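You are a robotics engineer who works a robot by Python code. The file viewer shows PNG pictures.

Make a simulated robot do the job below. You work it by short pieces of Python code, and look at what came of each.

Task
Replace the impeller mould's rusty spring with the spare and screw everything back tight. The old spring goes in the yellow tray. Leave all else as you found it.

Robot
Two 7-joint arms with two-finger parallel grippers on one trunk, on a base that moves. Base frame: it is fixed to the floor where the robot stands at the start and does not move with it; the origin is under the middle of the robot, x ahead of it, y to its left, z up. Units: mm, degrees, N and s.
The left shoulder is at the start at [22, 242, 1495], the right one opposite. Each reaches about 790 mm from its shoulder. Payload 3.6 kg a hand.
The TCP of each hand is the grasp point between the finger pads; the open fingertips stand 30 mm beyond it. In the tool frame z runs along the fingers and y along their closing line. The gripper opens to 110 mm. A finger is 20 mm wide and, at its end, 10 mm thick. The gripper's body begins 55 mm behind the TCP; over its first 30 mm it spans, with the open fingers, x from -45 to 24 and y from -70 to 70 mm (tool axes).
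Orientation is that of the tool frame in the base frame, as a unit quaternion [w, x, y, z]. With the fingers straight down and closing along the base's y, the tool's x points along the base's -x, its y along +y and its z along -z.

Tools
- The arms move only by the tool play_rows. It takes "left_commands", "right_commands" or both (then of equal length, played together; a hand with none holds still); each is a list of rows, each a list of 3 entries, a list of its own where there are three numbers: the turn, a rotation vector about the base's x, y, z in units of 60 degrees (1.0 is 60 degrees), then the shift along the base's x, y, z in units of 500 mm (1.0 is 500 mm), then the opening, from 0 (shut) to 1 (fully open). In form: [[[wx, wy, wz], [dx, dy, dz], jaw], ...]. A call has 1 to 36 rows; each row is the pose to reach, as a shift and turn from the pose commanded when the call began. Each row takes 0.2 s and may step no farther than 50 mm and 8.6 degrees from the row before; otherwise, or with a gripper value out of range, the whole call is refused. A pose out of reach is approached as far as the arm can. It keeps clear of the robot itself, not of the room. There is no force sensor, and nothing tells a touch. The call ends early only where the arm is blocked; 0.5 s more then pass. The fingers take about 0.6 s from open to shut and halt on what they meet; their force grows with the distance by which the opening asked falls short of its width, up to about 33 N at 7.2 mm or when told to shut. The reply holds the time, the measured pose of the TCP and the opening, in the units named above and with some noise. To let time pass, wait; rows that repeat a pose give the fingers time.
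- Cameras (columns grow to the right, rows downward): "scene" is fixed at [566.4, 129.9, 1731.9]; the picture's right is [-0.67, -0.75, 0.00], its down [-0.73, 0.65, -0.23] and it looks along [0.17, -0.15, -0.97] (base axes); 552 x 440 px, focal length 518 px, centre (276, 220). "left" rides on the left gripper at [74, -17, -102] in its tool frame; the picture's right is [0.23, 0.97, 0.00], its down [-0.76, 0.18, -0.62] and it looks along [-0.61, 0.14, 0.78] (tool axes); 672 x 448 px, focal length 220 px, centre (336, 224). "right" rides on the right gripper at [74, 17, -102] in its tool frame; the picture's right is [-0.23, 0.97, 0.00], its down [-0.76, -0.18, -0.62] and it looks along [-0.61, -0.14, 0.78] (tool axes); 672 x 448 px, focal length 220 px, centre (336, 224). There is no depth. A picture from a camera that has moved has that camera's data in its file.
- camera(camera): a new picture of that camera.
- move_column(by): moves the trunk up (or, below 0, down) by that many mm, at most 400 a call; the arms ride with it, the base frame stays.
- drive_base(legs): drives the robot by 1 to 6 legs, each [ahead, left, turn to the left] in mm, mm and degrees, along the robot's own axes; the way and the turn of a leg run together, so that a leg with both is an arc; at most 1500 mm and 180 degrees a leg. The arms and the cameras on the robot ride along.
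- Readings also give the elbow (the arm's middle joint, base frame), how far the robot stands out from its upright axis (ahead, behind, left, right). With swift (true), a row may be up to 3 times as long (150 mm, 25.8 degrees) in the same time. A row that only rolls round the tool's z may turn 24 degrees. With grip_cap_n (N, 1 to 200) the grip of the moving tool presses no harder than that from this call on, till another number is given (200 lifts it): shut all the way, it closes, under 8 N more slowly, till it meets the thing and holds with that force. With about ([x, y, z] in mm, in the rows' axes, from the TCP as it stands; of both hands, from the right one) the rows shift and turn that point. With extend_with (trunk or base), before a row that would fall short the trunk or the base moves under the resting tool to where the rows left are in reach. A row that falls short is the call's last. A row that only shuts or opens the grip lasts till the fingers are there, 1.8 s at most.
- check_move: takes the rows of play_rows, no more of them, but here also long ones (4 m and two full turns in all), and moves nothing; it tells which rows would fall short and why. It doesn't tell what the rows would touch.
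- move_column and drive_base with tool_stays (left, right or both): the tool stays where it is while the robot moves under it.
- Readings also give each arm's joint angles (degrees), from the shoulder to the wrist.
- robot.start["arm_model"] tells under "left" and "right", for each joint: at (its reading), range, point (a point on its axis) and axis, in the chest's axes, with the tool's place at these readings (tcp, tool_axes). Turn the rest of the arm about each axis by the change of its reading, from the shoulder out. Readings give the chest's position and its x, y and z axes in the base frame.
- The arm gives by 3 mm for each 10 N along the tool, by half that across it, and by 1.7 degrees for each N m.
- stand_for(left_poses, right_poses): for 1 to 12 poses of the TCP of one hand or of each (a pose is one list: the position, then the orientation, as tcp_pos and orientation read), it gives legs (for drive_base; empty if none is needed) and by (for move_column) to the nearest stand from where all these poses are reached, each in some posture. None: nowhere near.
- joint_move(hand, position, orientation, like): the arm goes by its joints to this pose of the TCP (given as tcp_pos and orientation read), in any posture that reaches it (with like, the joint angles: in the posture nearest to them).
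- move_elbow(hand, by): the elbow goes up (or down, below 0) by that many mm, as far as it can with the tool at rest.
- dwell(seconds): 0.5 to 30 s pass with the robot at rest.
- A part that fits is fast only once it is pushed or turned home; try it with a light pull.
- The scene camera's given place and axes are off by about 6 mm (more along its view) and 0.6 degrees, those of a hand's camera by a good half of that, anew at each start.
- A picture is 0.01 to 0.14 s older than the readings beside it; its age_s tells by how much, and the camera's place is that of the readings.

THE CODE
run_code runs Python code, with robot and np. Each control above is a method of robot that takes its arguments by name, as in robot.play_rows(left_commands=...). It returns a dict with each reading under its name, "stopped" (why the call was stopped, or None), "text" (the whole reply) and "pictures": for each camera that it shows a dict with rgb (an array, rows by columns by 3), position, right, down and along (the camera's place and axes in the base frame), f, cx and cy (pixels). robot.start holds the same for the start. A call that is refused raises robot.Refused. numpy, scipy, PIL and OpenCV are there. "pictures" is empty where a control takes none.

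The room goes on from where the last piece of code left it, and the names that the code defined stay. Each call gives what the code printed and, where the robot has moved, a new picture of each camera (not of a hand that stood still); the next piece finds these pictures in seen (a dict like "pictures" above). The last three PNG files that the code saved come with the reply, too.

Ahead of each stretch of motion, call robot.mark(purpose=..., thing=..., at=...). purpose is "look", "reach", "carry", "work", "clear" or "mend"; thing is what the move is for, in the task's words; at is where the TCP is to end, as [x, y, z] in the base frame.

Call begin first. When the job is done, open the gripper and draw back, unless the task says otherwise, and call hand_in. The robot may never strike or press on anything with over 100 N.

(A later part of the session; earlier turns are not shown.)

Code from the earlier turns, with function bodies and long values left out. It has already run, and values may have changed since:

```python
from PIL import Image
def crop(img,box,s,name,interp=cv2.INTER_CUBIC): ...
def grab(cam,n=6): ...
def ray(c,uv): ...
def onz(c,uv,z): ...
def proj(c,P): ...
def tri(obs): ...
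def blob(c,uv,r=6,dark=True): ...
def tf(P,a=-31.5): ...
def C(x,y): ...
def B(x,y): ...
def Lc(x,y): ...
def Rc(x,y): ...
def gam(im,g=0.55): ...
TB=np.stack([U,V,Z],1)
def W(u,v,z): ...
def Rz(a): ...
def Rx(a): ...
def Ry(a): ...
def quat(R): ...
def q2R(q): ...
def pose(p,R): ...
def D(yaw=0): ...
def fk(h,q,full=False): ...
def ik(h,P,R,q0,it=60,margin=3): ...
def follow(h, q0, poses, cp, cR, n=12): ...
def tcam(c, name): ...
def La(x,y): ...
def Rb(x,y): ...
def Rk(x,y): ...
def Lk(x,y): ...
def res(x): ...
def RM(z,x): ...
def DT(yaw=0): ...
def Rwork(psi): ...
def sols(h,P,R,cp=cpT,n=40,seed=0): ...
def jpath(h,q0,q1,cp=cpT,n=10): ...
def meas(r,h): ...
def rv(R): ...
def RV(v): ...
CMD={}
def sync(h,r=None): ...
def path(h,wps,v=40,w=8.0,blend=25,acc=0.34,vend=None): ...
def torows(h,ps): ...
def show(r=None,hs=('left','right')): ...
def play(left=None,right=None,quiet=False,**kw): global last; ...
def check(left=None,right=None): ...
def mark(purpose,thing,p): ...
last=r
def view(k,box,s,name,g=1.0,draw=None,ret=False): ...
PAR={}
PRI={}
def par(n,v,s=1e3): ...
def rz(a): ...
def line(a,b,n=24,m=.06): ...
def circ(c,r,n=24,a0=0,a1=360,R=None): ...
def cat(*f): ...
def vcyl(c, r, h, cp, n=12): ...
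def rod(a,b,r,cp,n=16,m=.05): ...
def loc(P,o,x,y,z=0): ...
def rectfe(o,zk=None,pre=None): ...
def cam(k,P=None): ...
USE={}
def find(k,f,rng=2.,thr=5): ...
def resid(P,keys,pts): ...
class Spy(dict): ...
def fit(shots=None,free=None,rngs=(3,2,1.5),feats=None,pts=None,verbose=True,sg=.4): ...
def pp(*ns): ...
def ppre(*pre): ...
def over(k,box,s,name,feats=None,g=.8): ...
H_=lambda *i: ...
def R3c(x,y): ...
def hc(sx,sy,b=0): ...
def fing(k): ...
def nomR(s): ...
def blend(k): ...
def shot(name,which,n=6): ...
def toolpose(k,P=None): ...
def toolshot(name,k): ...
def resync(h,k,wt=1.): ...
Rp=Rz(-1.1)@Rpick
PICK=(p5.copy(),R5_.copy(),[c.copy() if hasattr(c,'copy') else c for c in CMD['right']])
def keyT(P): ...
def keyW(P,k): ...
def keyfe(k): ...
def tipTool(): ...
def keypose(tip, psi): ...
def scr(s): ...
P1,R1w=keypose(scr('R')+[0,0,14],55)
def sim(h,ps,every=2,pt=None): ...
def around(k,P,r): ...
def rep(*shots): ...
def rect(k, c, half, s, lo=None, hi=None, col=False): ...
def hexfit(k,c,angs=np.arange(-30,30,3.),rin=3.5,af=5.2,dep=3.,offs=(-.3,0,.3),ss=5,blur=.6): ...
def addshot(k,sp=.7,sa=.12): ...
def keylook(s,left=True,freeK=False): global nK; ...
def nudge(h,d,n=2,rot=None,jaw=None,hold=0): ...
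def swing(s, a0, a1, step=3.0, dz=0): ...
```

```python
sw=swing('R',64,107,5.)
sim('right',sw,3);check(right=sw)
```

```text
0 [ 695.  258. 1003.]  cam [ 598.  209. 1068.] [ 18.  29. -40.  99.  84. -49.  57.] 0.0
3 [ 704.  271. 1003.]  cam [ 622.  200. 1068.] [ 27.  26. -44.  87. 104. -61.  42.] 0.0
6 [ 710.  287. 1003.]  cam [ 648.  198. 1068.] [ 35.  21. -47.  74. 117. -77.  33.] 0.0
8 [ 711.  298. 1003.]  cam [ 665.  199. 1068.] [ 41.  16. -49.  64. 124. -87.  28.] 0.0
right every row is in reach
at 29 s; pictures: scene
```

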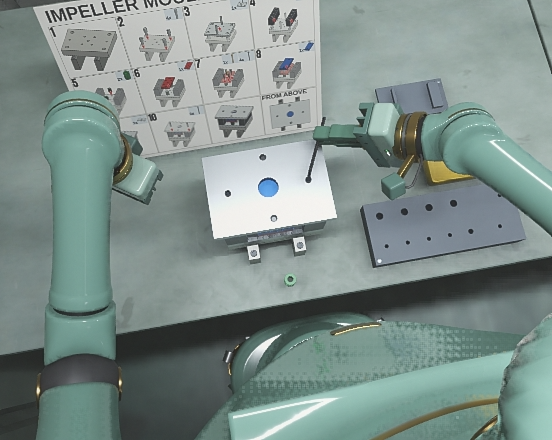

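```python
sw=swing('R',64,107,5.,dz=.2)
p,R,j=sw[-1]
play(right=sw+[(p+[0,0,dz],R,0) for dz in(2,6,12,16)])
k=keylook('R',left=False)
o=hexfit(k,scr('R'),rin=2.8);print(o[o[:,1].argmin()],o[:,1])
Image.fromarray(np.hstack([rect(q,scr('R'),6,40) for q in('R6',k)])).save('b.png')
```

```text
t 32.1 rows 13
right at [ 711.15  298.46 1018.7 ] err [ 0.04  0.94 -0.34] rot [-0.06  0.01 -0.22] w 4.0 q [ 41  17 -49  67 124 -88  32] el [ 513.   -5. 1152.]
R13 KlR13:31/0.12 KsR13:24/0.19 sR:24/0.10 pR:19/0.04 pB:12/0.14 pF:10/0.06 pPB:24/0.20 rL:0/0.00 h6:0/0.00 [ 0.58 -0.47 -0.73  0.03 -0.16  0.03]
R13 tip-screw [ 0.95 -0.51 11.75] axis [  0.13  -0.05 -57.3 ] psi 106.8 pose err [ 0.93  0.5  -0.5 ] [-0.05 -0.13 -0.2 ]
[12.    2.81  0.    0.  ] [3.49 3.56 3.65 3.71 3.67 3.56 3.43 3.27 3.17 3.04 2.97 2.88 2.83 2.83 2.81 2.92 3.07 3.16 3.25 3.4 ]
at 32 s; pictures: scene, right, a.png, b.png
```

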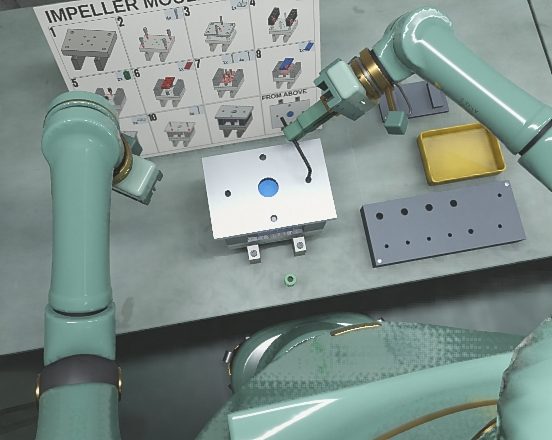

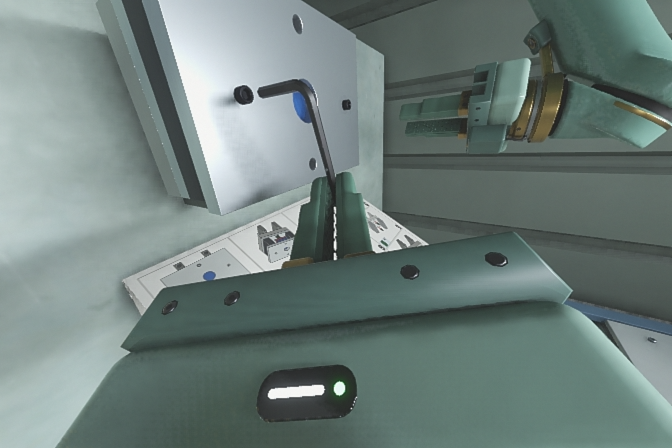

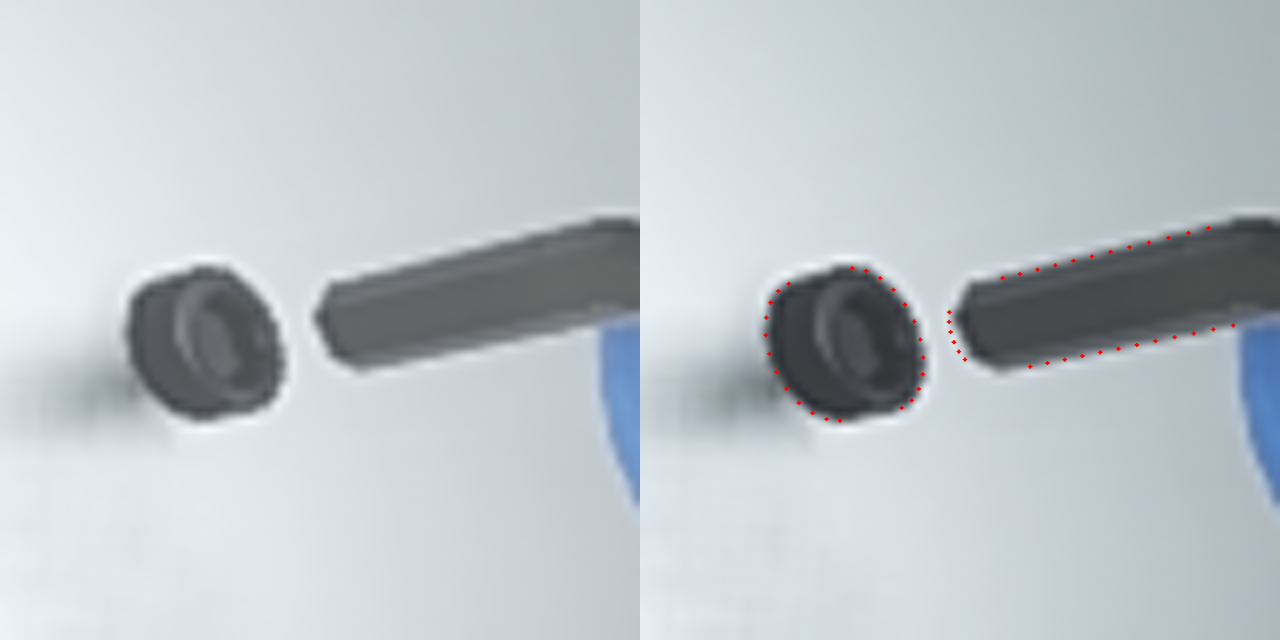

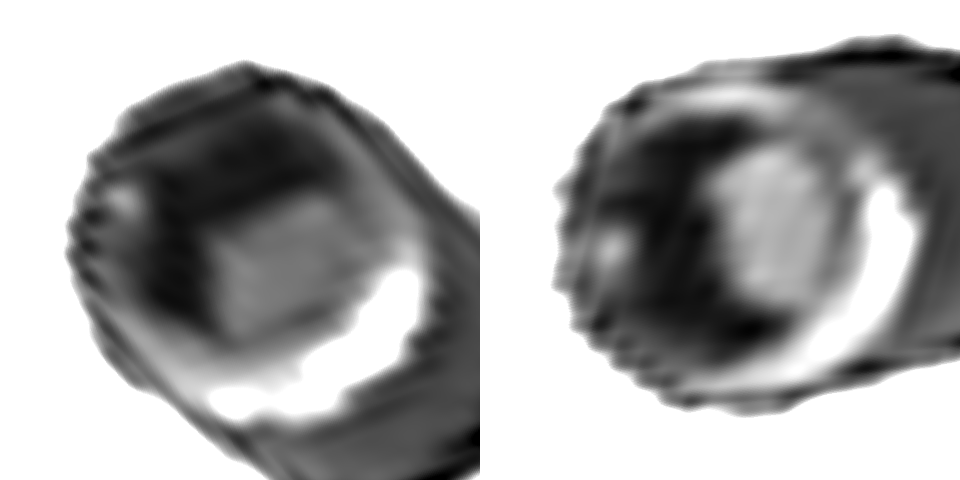

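```python
resync('right',k)
pr=path('right',[keypose((scr('R')+scr('L'))/2+[0,0,20],68)+(0,),keypose(scr('L')+[0,0,10],29)+(0,)],v=30,w=7)
turn=[keypose(scr('L')+[0,0,-3],a)+(0,) for a in np.arange(29,95,5)]
sim('right',pr+turn,3);check(right=pr+turn)
```

```text
0 [ 711.  299. 1019.]  cam [ 661.  203. 1084.] [ 40.  18. -48.  69. 122. -85.  33.] 0.0
3 [ 704.  310. 1023.]  cam [ 627.  233. 1088.] [ 32.  22. -47.  86. 104. -64.  46.] 0.0
6 [ 695.  322. 1026.]  cam [ 597.  275. 1091.] [ 23.  23. -47. 100.  70. -49.  73.] 0.0
9 [ 677.  342. 1022.]  cam [ 569.  330. 1087.] [  8.  10. -40. 108.  32. -52.  97.] 0.0
12 [ 661.  361. 1017.]  cam [ 554.  382. 1082.] [ -6.  -6. -36. 108.   1. -52. 107.] 0.0
15 [ 664.  364. 1004.]  cam [ 557.  380. 1069.] [ -3.  -4. -37. 105.   4. -49. 106.] 0.0
18 [ 680.  371. 1004.]  cam [ 572.  358. 1069.] [ 10.   7. -44. 101.  28. -48.  98.] 0.0
21 [ 694.  381. 1004.]  cam [ 593.  341. 1069.] [ 25.  15. -54.  93.  54. -42.  83.] 0.0
24 [ 704.  394. 1004.]  cam [ 617.  329. 1069.] [ 38.  16. -64.  82.  87. -40.  56.] 0.0
27 [ 711.  410. 1004.]  cam [ 644.  325. 1069.] [ 44.   9. -63.  66. 111. -57.  35.] 0.0
right every row is in reach
at 32 s; pictures: scene
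```

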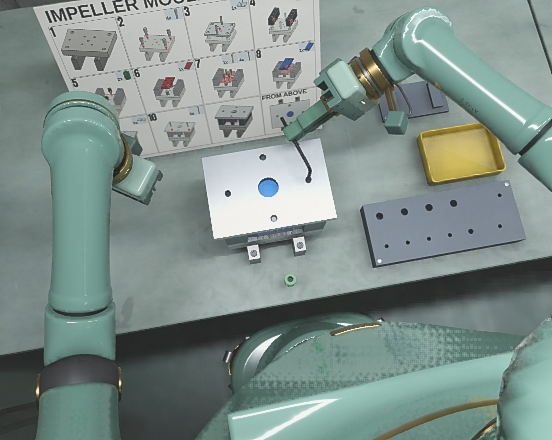

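```python
mark('carry','left screw',keypose(scr('L')+[0,0,10],29)[0])
play(right=pr)
k=keylook('L')
o=hexfit(k,scr('L'),rin=2.8);print(o[o[:,1].argmin()],o[:,1])
Image.fromarray(np.hstack([rect(q,scr('L'),6,40) for q in('L1',k)])).save('b.png')
```

```text
t 35.8 rows 14
right at [ 658.53  364.61 1016.6 ] err [ 0.04  1.27 -0.04] rot [ 0.31 -0.14  0.01] w 4.0 q [ -2  -2 -42 107  -5 -54 122] el [ 300.   92. 1062.]
R14 KlR14:31/0.24 KsR14:24/0.36 sL:24/0.08 pR:0/0.00 pB:7/0.44 pF:17/0.09 pPB:10/0.10 pL:18/0.21 pC:40/0.24 pPF:23/0.32 [-0.6  -0.61 -0.49 -0.1   0.03 -0.05]
Lk14 KsR14:24/0.31 pF:21/0.27 pL:24/0.05 pbL:24/0.03 pC:40/0.11 pPF:24/0.14 sL:24/0.11 sR:24/0.17 [ 0.06 -0.12  0.55  0.   -0.08  0.03]
R14 tip-screw [-1.31  0.05 10.73] axis [  0.06   0.06 -57.3 ] psi 28.9 pose err [-1.43 -0.01  0.67] [ 0.06 -0.06 -0.06]
[ 3.    1.41 -0.3   0.  ] [1.89 1.87 1.84 1.79 1.75 1.73 1.64 1.55 1.51 1.46 1.43 1.41 1.41 1.45 1.56 1.59 1.68 1.74 1.8  1.83]
at 36 s; pictures: scene, right, a.png, b.png
```

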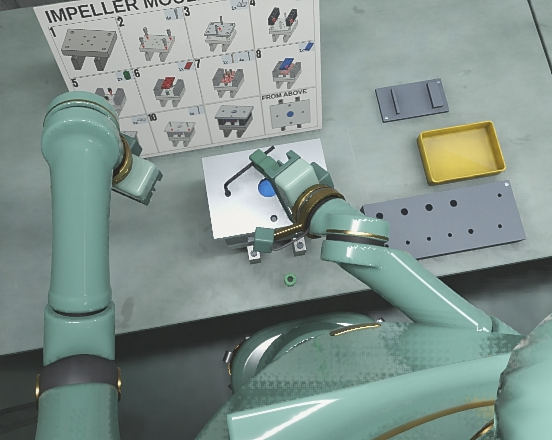

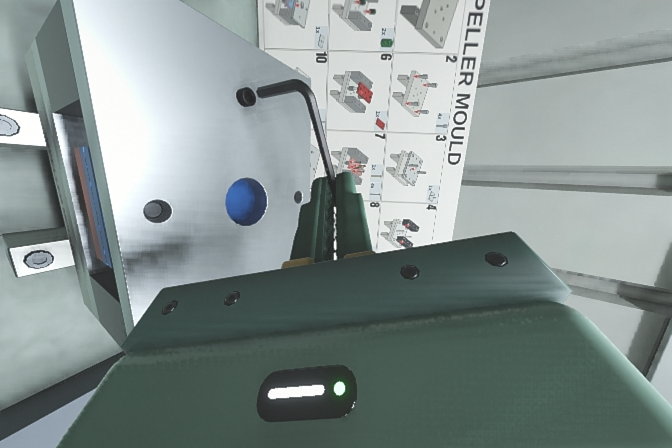

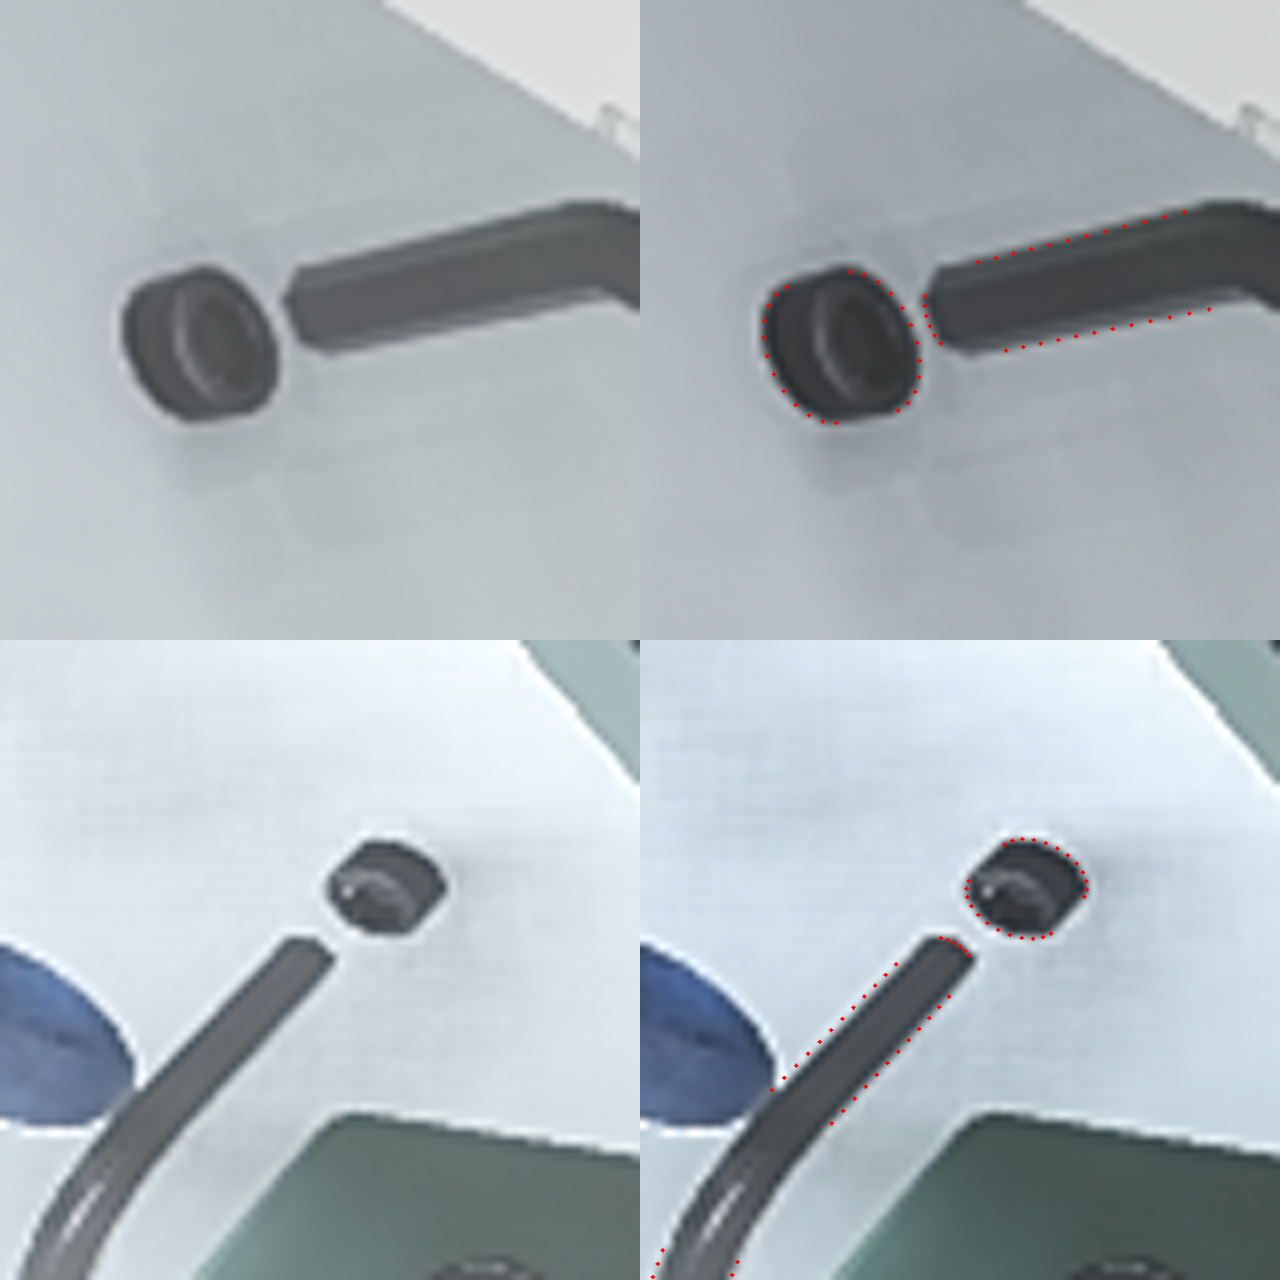

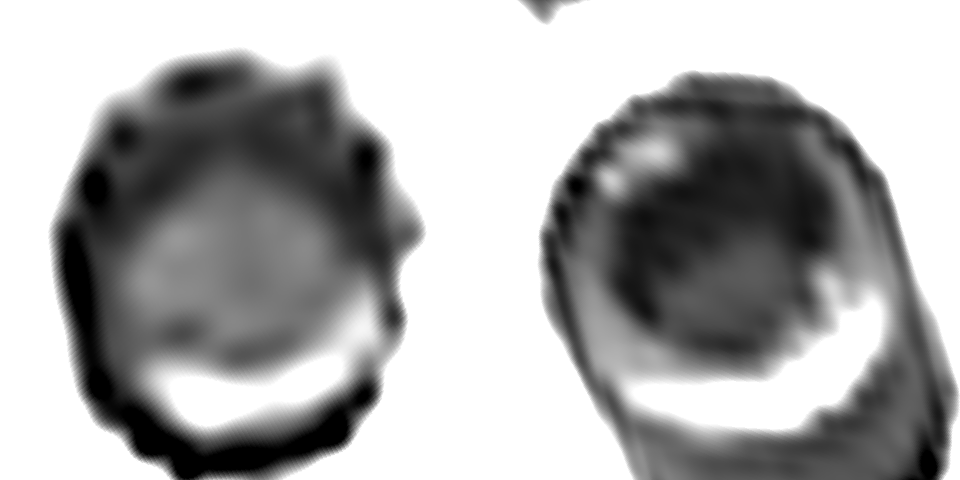

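```python
USE['R14']=['KlR14','KsR14','KtR14','sL','pF','pbF','pL','pC','pPF'];USE['Lk14']+=['KtR14']
for n in('Kx','Ky','Kz','Ka','Kb','Kc'):PRI[n]=(PAR[n],.3)
fit(shots=['R13','R14','Lk14'],free=lambda n:'.' in n or n[0]=='K',rngs=(2,1.2),verbose=False,sg=.25);ppre('K');rep('R14','Lk14')
o,Rk_=keyW(PAR,k);print(o+PAR['kS']*Rk_[:,0]-scr('L'))
view('R14',(0,40,200,340),4,'b.png',.6)
resync('right',k)
play(right=[keypose(scr('L')+[0,-.4,z],30)+(0,) for z in(8,4,1.8,1)])
k=keylook('L')
```

```text
Kx=61.54(0.06) Ky=0.32(0.06) Kz=25.72(0.13) Ka=0.74(0.19) Kb=0.01(0.24) Kc=0.08(0.12)
R14 KlR14:32/0.17 KsR14:24/0.17 KtR14:6/0.05 sL:24/0.07 pF:17/0.40 pbF:20/0.21 pL:17/0.09 pC:40/0.15 pPF:24/0.37 [-1.06 -0.63 -1.16 -0.11 -0.27 -0.05]
Lk14 KsR14:24/0.30 pF:21/0.26 pL:24/0.05 pbL:24/0.04 pC:39/0.12 pPF:24/0.16 sL:24/0.11 sR:24/0.17 KtR14:6/0.03 [ 0.29 -0.07  0.76  0.03 -0.05  0.  ]
[-1.14  0.17 10.51]
t 36.8 rows 4
right at [ 660.61  364.48 1007.2 ] err [ 1.23  1.54 -0.49] rot [0.23 0.21 0.11] w 4.0 q [ -1  -1 -43 105  -4 -52 121] el [ 305.   85. 1062.]
R15 KlR15:31/0.19 KsR15:24/0.19 sL:20/0.12 pR:0/0.00 pB:7/0.29 pF:16/0.16 pPB:0/0.00 pL:17/0.12 pC:40/0.20 pPF:23/0.48 [-0.53 -0.43 -0.86 -0.1  -0.08 -0.01]
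Lk15 KsR15:24/0.20 pF:21/0.37 pL:24/0.09 pbL:24/0.05 pC:40/0.15 pPF:24/0.08 sL:21/0.12 sR:24/0.13 [ 0.19 -0.32  0.78  0.04 -0.    0.05]
R15 tip-screw [-0.1   0.85  0.64] axis [ -0.17   0.05 -57.3 ] psi 30.2 pose err [ 0.22  1.24 -0.45] [0.05 0.17 0.16]
at 37 s; pictures: scene, right, b.png, a.png
```

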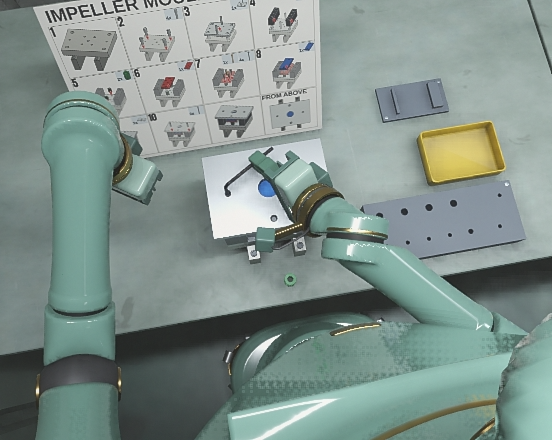

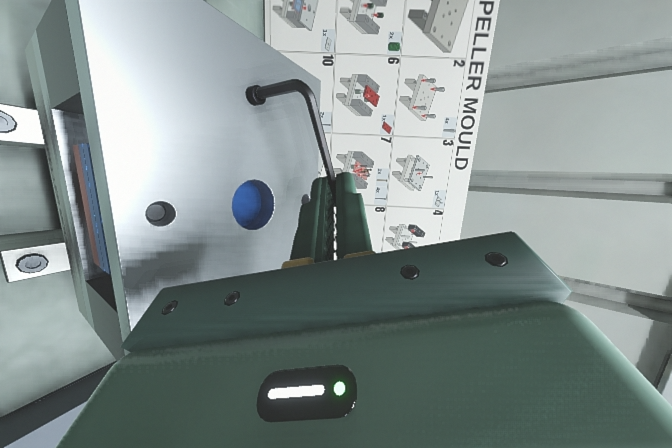

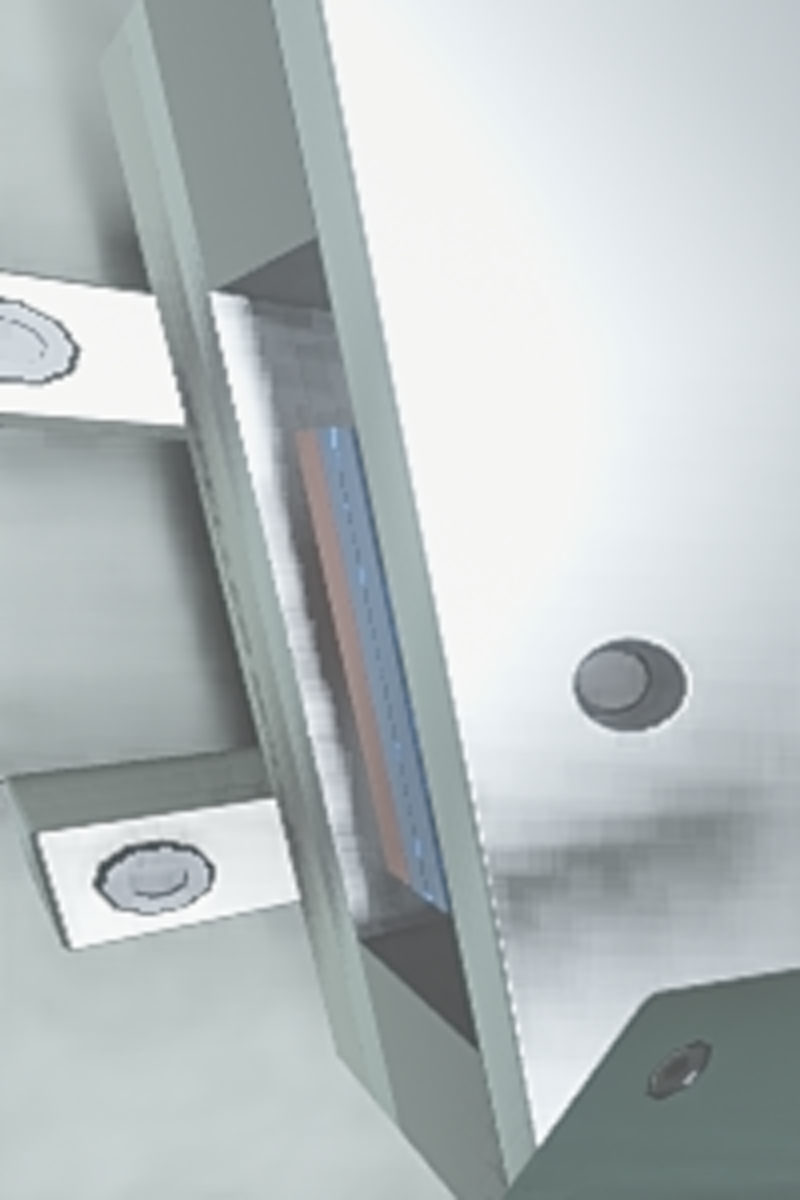

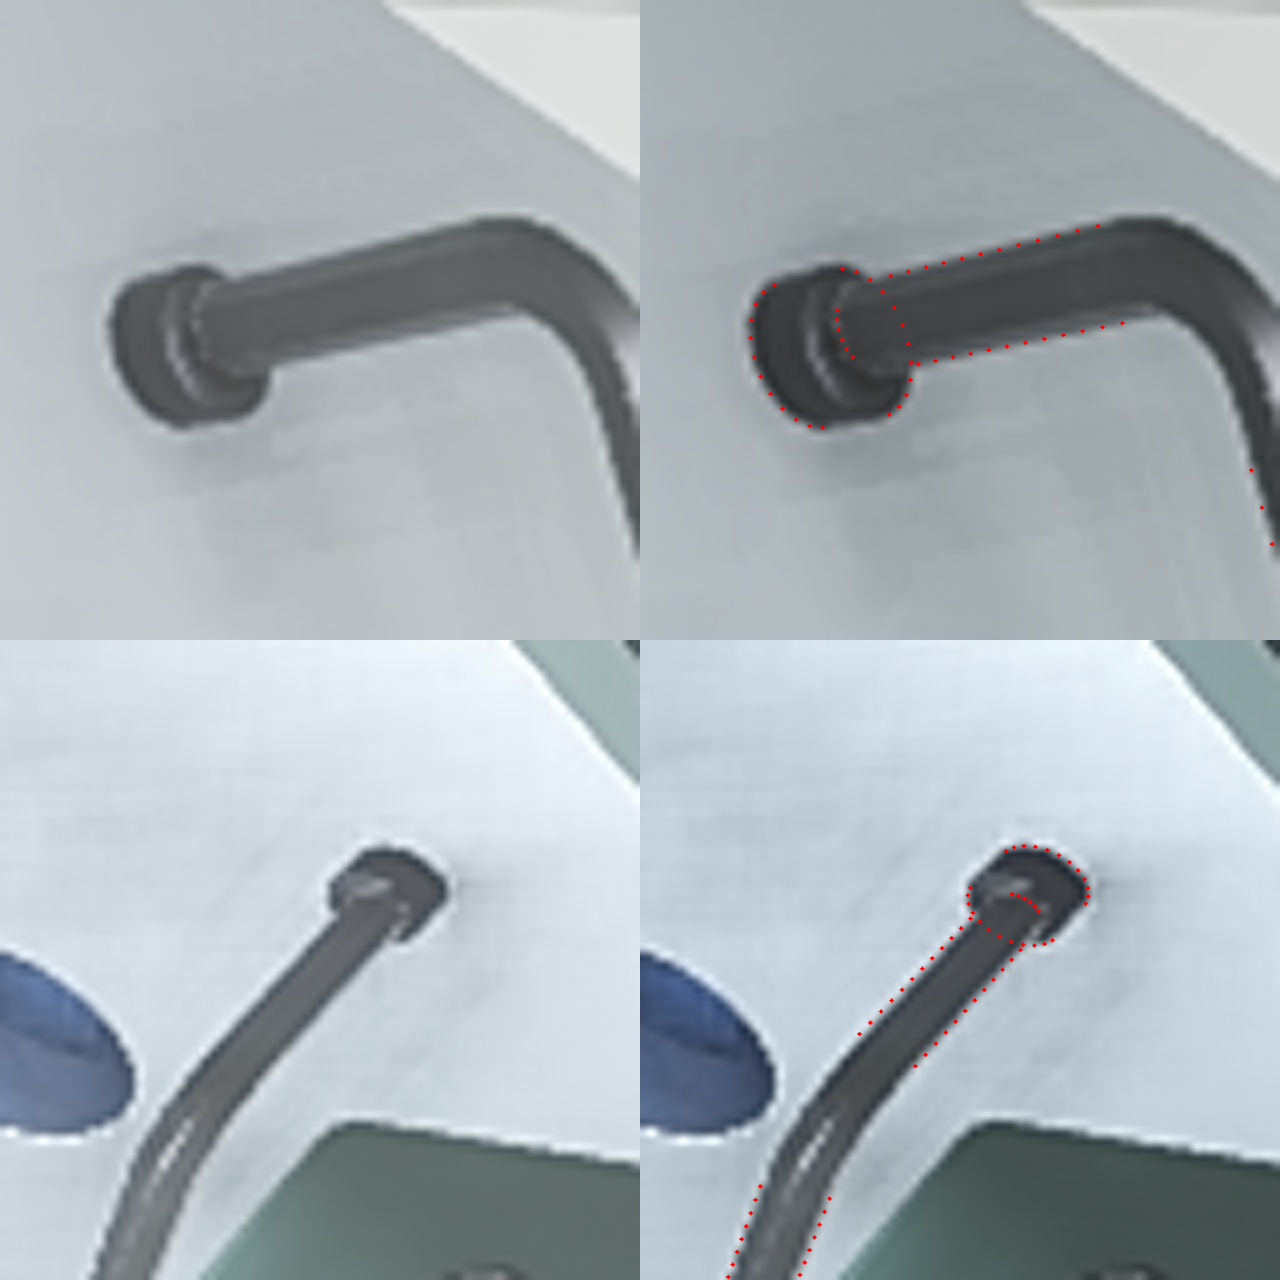

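```python
mark('work','left screw',keypose(scr('L')+[0,0,-3],95)[0])
p,R,j=CMD['right']
play(right=[(p+[.1,-.8,dz],R,0) for dz in(-.1,-.8,-1.8,-3,-4.1)])
k=keylook('L')
```

```text
t 38.1 rows 5
right at [ 659.96  362.09 1003.6 ] err [ 0.48 -0.05  0.01] rot [0.47 0.36 0.27] w 4.0 q [ -1   0 -42 105  -4 -51 121] el [ 307.   88. 1060.]
R16 KlR16:32/0.22 KsR16:23/0.26 sL:20/0.18 pR:0/0.00 pB:7/0.18 pF:14/0.13 pPB:0/0.00 pL:16/0.11 pC:40/0.18 pPF:23/0.46 [-0.73 -0.2  -0.21 -0.13 -0.06  0.02]
Lk16 KsR16:22/0.21 pF:21/0.30 pL:24/0.05 pbL:24/0.03 pC:40/0.13 pPF:24/0.16 sL:21/0.14 sR:24/0.12 [ 0.2  -0.2   0.75  0.05 -0.02  0.04]
R16 tip-screw [-0.23 -0.25 -2.34] axis [ -0.26   0.25 -57.3 ] psi 30.2 pose err [0.13 0.8  0.42] [0.25 0.26 0.23]
at 38 s; pictures: scene, right, a.png
```

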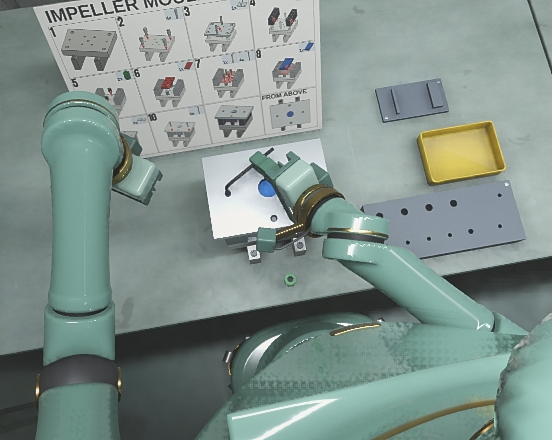

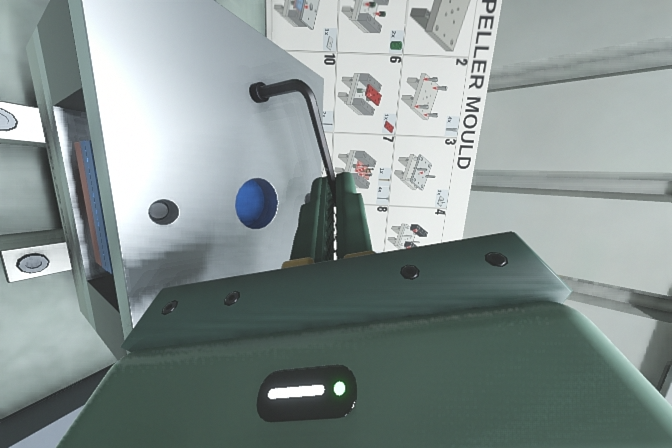

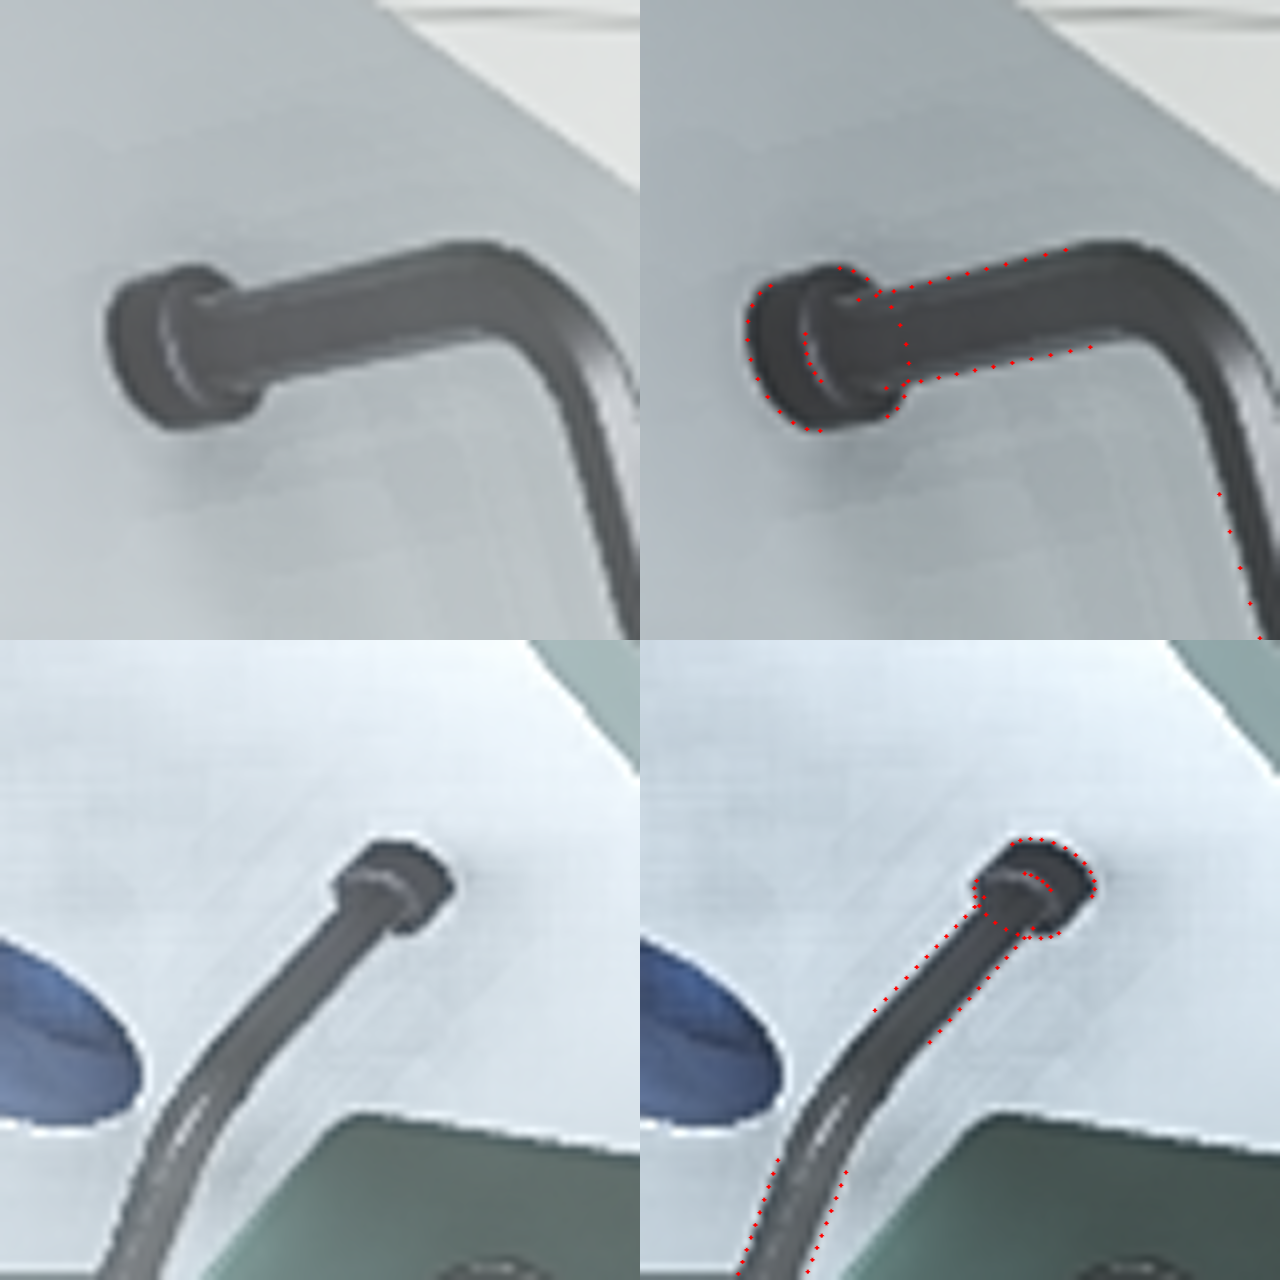

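```python
play(right=swing('L',30,41,3,dz=-.5));k=keylook('L',left=False)
play(right=swing('L',41,51,3));k=keylook('L',left=False)
```

```text
t 39.2 rows 4
right at [ 671.64  366.19 1003.1 ] err [0.04 0.73 0.01] rot [-0.2   0.59  0.23] w 4.0 q [  8   8 -47 103  13 -49 115] el [ 354.   39. 1066.]
R17 KlR17:32/0.32 KsR17:23/0.40 sL:20/0.12 pR:0/0.00 pB:4/0.12 pF:19/0.19 pPB:0/0.00 pL:15/0.11 pC:40/0.27 pPF:20/0.64 [-0.56 -0.35 -0.28 -0.03 -0.07 -0.08]
R17 tip-screw [-0.66 -0.52 -3.  ] axis [ -0.5  -0.2 -57.3] psi 41.1 pose err [-0.31  0.87  0.61] [-0.2   0.5   0.06]
t 40.4 rows 4
right at [ 682.9   371.92 1003.3 ] err [1.03 1.48 0.21] rot [0.05 0.34 0.13] w 4.0 q [ 18  14 -53 100  28 -44 107] el [ 403.   12. 1083.]
R18 KlR18:32/0.25 KsR18:22/0.34 sL:20/0.22 pR:0/0.00 pB:4/0.10 pF:6/0.19 pPB:10/0.12 pL:12/0.21 pC:40/0.09 pPF:12/0.44 [ 0.05 -0.78 -1.28  0.12 -0.02  0.05]
R18 tip-screw [ 0.2  -0.22 -3.63] axis [ -0.27   0.19 -57.3 ] psi 51.3 pose err [ 0.56  0.98 -0.38] [0.19 0.27 0.25]
at 40 s; pictures: scene, right, a.png
```

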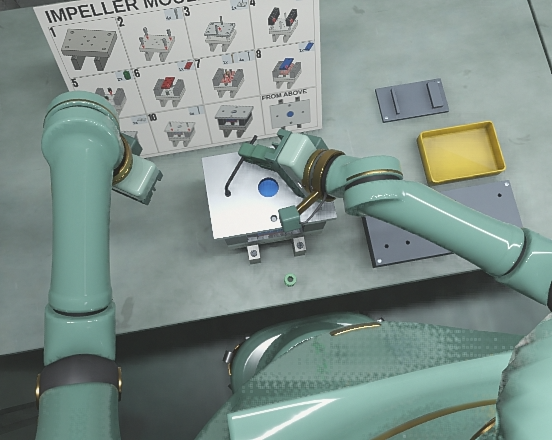

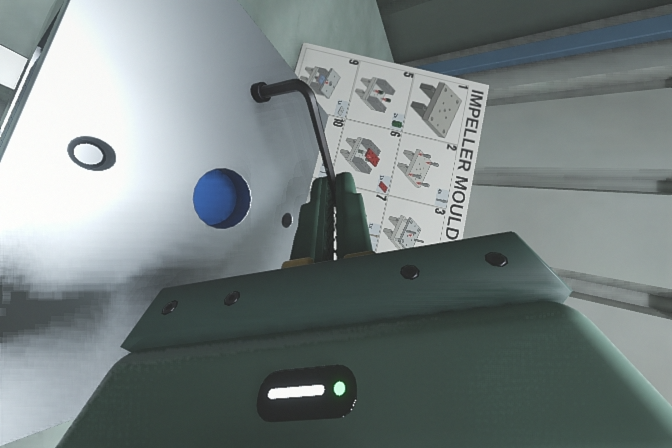

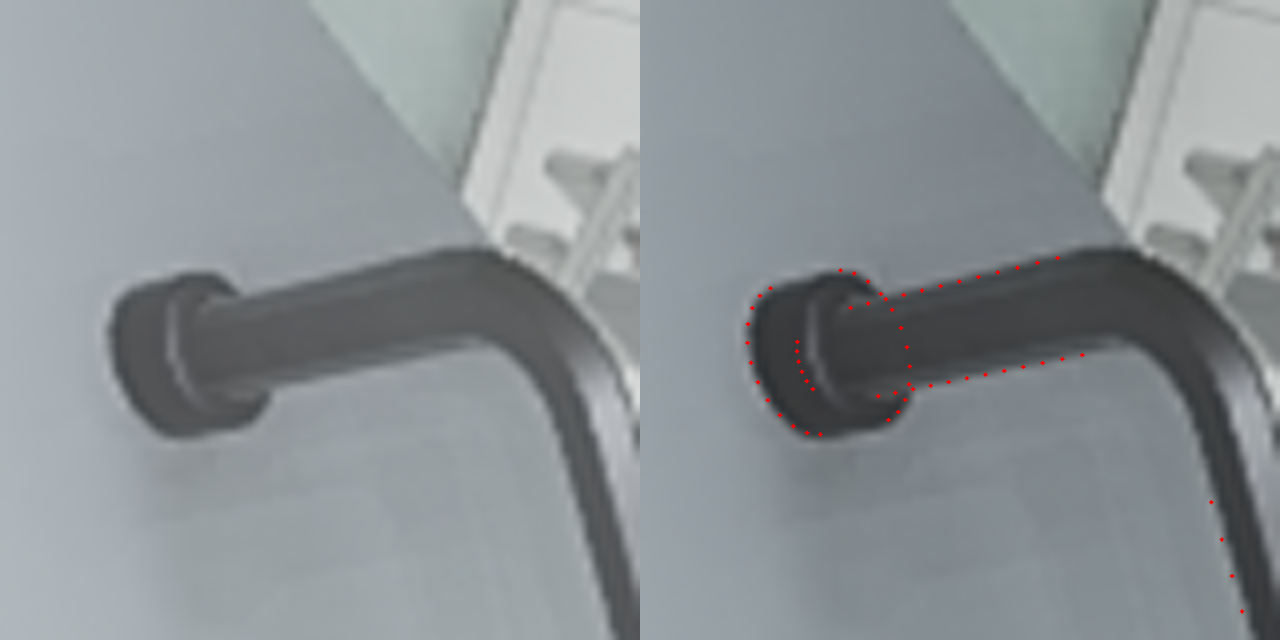

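```python
sw=swing('L',51,100,5.,dz=.2);p,R,j=sw[-1];sw+=[(p+[0,0,dz],R,0) for dz in(2,7,14,20)]
check(right=sw)
play(right=sw)
k=keylook('L',left=False)
o=hexfit(k,scr('L')+[0,0,.15],rin=2.8);print(o[o[:,1].argmin()],o[:,1])
Image.fromarray(np.hstack([rect(q,scr('L'),6,40) for q in('R14',k)])).save('b.png')
```

```text
right every row is in reach
t 43.6 rows 14
right at [ 713.42  415.14 1024.  ] err [ 0.65 -0.03  0.71] rot [-0.05  0.18  0.3 ] w 4.0 q [ 52   8 -72  62 126 -58  28] el [ 550.   49. 1183.]
R19 KlR19:31/0.09 KsR19:24/0.41 sL:24/0.27 pR:0/0.00 pB:19/0.24 pF:0/0.00 pPB:24/0.33 pL:10/0.63 pC:34/0.38 pPF:0/0.00 [ 0.88  0.3  -2.03  0.   -0.02  0.15]
R19 tip-screw [ 0.76 -0.78 15.62] axis [ -0.19  -0.18 -57.3 ] psi 100.4 pose err [ 0.89  1.05 -1.16] [-0.18  0.19  0.43]
[3.   1.62 0.   0.  ] [2.1  2.15 2.25 2.09 2.08 1.99 1.91 1.83 1.74 1.71 1.65 1.62 1.64 1.67 1.71 1.79 1.81 1.87 1.93 2.03]
at 44 s; pictures: scene, right, a.png, b.png
```

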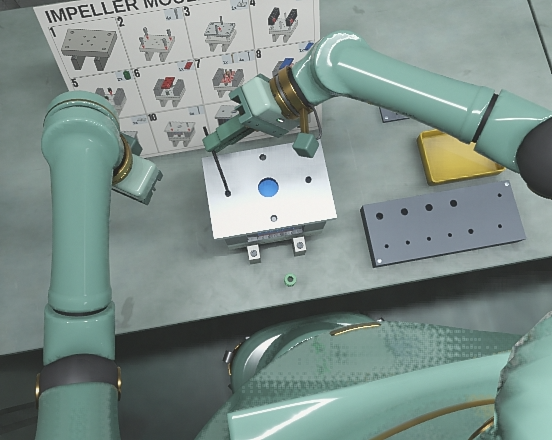

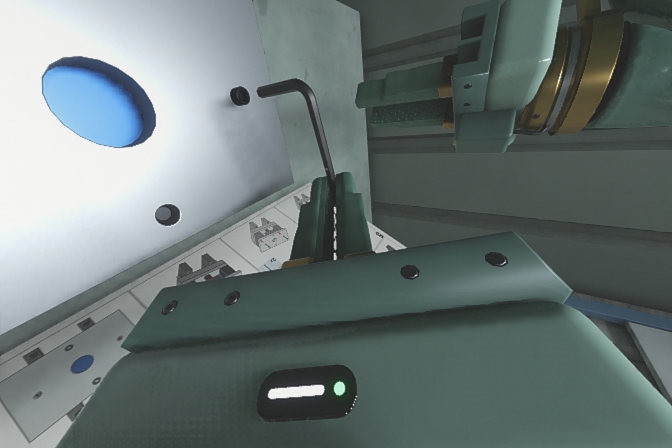

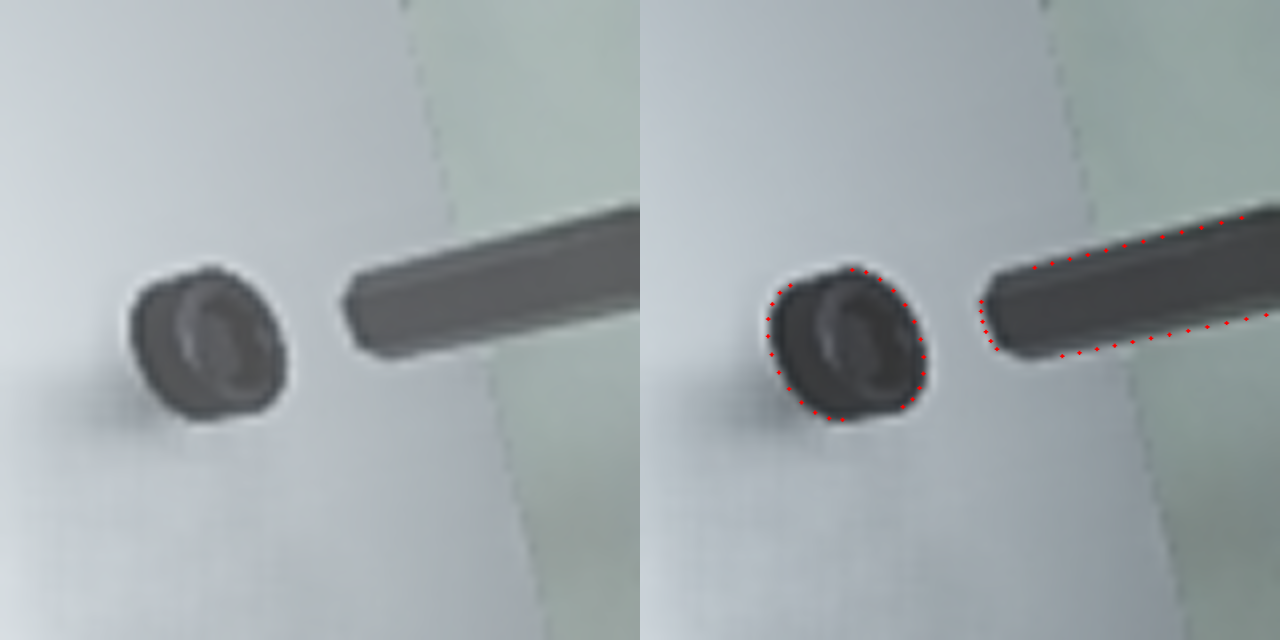

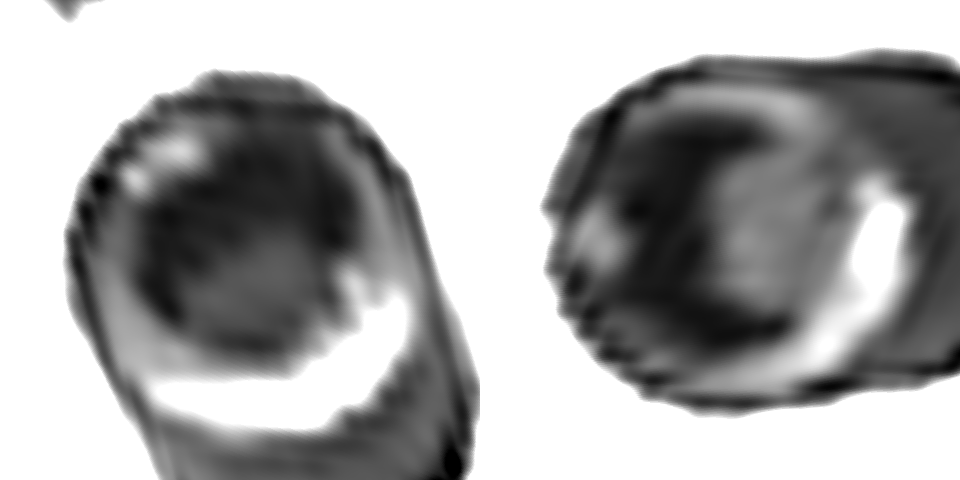

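```python
shot('L4','left',8);USE['L4']=['pF','pL','pbL','pC','pPF','sL','sR','g','h0']
fit(shots=['L4'],free=lambda n:'.' in n,rngs=(2,1.2),sg=.25)
Image.fromarray(np.hstack([view('Lk16',(0,60,280,300),3,None),over('L4',(0,60,280,300),3,None)])).save('a.png')
resync('right',k,.5)
pk,Rk0,_=PICK
Rmid=RV(.75*rv(R1w@Rp.T))@Rp
pr=path('right',[([700,300,1050],Rwork(65),0),([705,150,1015],Rmid,0),(pk+[0,0,35],Rk0,0),(pk+[0,0,8],Rk0,0)],v=40,w=8)
sim('right',pr,3,pt=tipTool());check(right=pr)
for yaw in(-150,-90,0,90,150):
    print(yaw);print(sols('left',np.array([648,428,987.]),DT(yaw),cp=TB.T@np.array(last['chest position']),n=16)[:5].round(0))
```

```text
L4 pF:21/0.21 pL:23/0.07 pbL:24/0.04 pC:40/0.12 pPF:24/0.13 sL:24/0.09 sR:24/0.10 g:40/0.22 h0:16/0.04 [ 0.18 -0.18  0.42 -0.03 -0.03  0.03]
0 [ 712.  407. 1025.] [648. 421. 979.] cam [ 651.  318. 1090.] [ 52.  11. -73.  67. 123. -54.  31.] 0.0
3 [ 705.  339. 1041.] [649. 375. 995.] cam [ 615.  278. 1106.] [ 54.  30. -83.  94.  90. -26.  66.] 0.0
6 [ 702.  246. 1037.] [656. 281. 982.] cam [ 600.  205. 1100.] [ 52.  45. -83. 107.  65. -27.  86.] 0.0
9 [ 708.  148. 1011.] [669. 157. 941.] cam [ 603.  104. 1067.] [ 62.  55. -95. 105.  80. -26.  54.] 0.0
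12 [725. 130. 980.] [697. 110. 908.] cam [ 626.   74. 1036.] [  66.   50. -100.   98.   82.  -34.   37.] 0.0
15 [742. 112. 950.] [733.  69. 884.] cam [ 651.   47. 1010.] [  68.   45. -103.   92.   75.  -40.   25.] 0.0
18 [759.  95. 920.] [772.  36. 868.] cam [678.  23. 986.] [  68.   40. -107.   86.   64.  -44.   17.] 0.0
21 [777.  77. 890.] [812.  13. 858.] cam [705.   4. 965.] [  66.   36. -111.   79.   50.  -45.   10.] 0.0
24 [784.  69. 849.] [828.   7. 828.] cam [717.  -2. 929.] [  61.   30. -113.   69.   40.  -41.    7.] 0.0
right every row is in reach
-150
[[  43.   29.  -68.  103.   89. -116.  -48.   41.  500.  677. 1173.]
 [  32.   23.  -53.  103.   87. -130.  -48.   34.  468.  650. 1132.]
 [  52.   32.  -79.  103. -157.  106.   65.    7.  522.  687. 1206.]
 [  51.   31.  -78.  103. -158.  107.   64.    6.  520.  686. 1203.]
 [  49.   31.  -76.  103. -160.  109.   62.    4.  515.  684. 1195.]]
-90
[[  32.   23.  -52.  103.   87. -130.   12.   34.  467.  649. 1131.]
 [  51.   31.  -78.  103. -158.  107.  124.    6.  520.  686. 1203.]
 [  51.   31.  -77.  103. -158.  108.  124.    6.  518.  686. 1200.]
 [   9.  -19.   -6.  103.   43. -150.  -27.    4.  373.  443. 1087.]
 [  49.   31.  -75.  103. -160.  109.  122.    4.  515.  684. 1195.]]
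0
[[  63.   32.  -92.  103. -146.   95. -135.   18.  544.  690. 1243.]
 [   9.  -20.   -5.  103.   41. -149.   61.    3.  372.  438. 1089.]]
90
[[  62.   32.  -92.  103. -146.   95.  -45.   18.  543.  690. 1242.]
 [  10.  -13.  -11.  103.  103.  155. -147.    9.  379.  473. 1080.]
 [   9.  -18.   -7.  103.   45. -151.  155.    5.  374.  448. 1086.]
 [   9.  -18.   -7.  103.   44. -151.  155.    5.  374.  447. 1086.]
 [   9.  -19.   -6.  103.   42. -150.  152.    4.  373.  441. 1088.]]
150
[[  83.   27. -118.  103. -125.   72.   31.   29.  581.  669. 1323.]
 [  62.   32.  -91.  103. -146.   96.   14.   18.  542.  690. 1241.]
 [  10.  -13.  -11.  103.  102.  154.  -88.   10.  378.  469. 1081.]
 [  97.   17. -138.  103. -108.   51.   42.    9.  601.  621. 1388.]
 [   9.  -17.   -8.  103.  100.  152.  -90.    6.  375.  453. 1085.]]
at 44 s; pictures: scene, a.png
```

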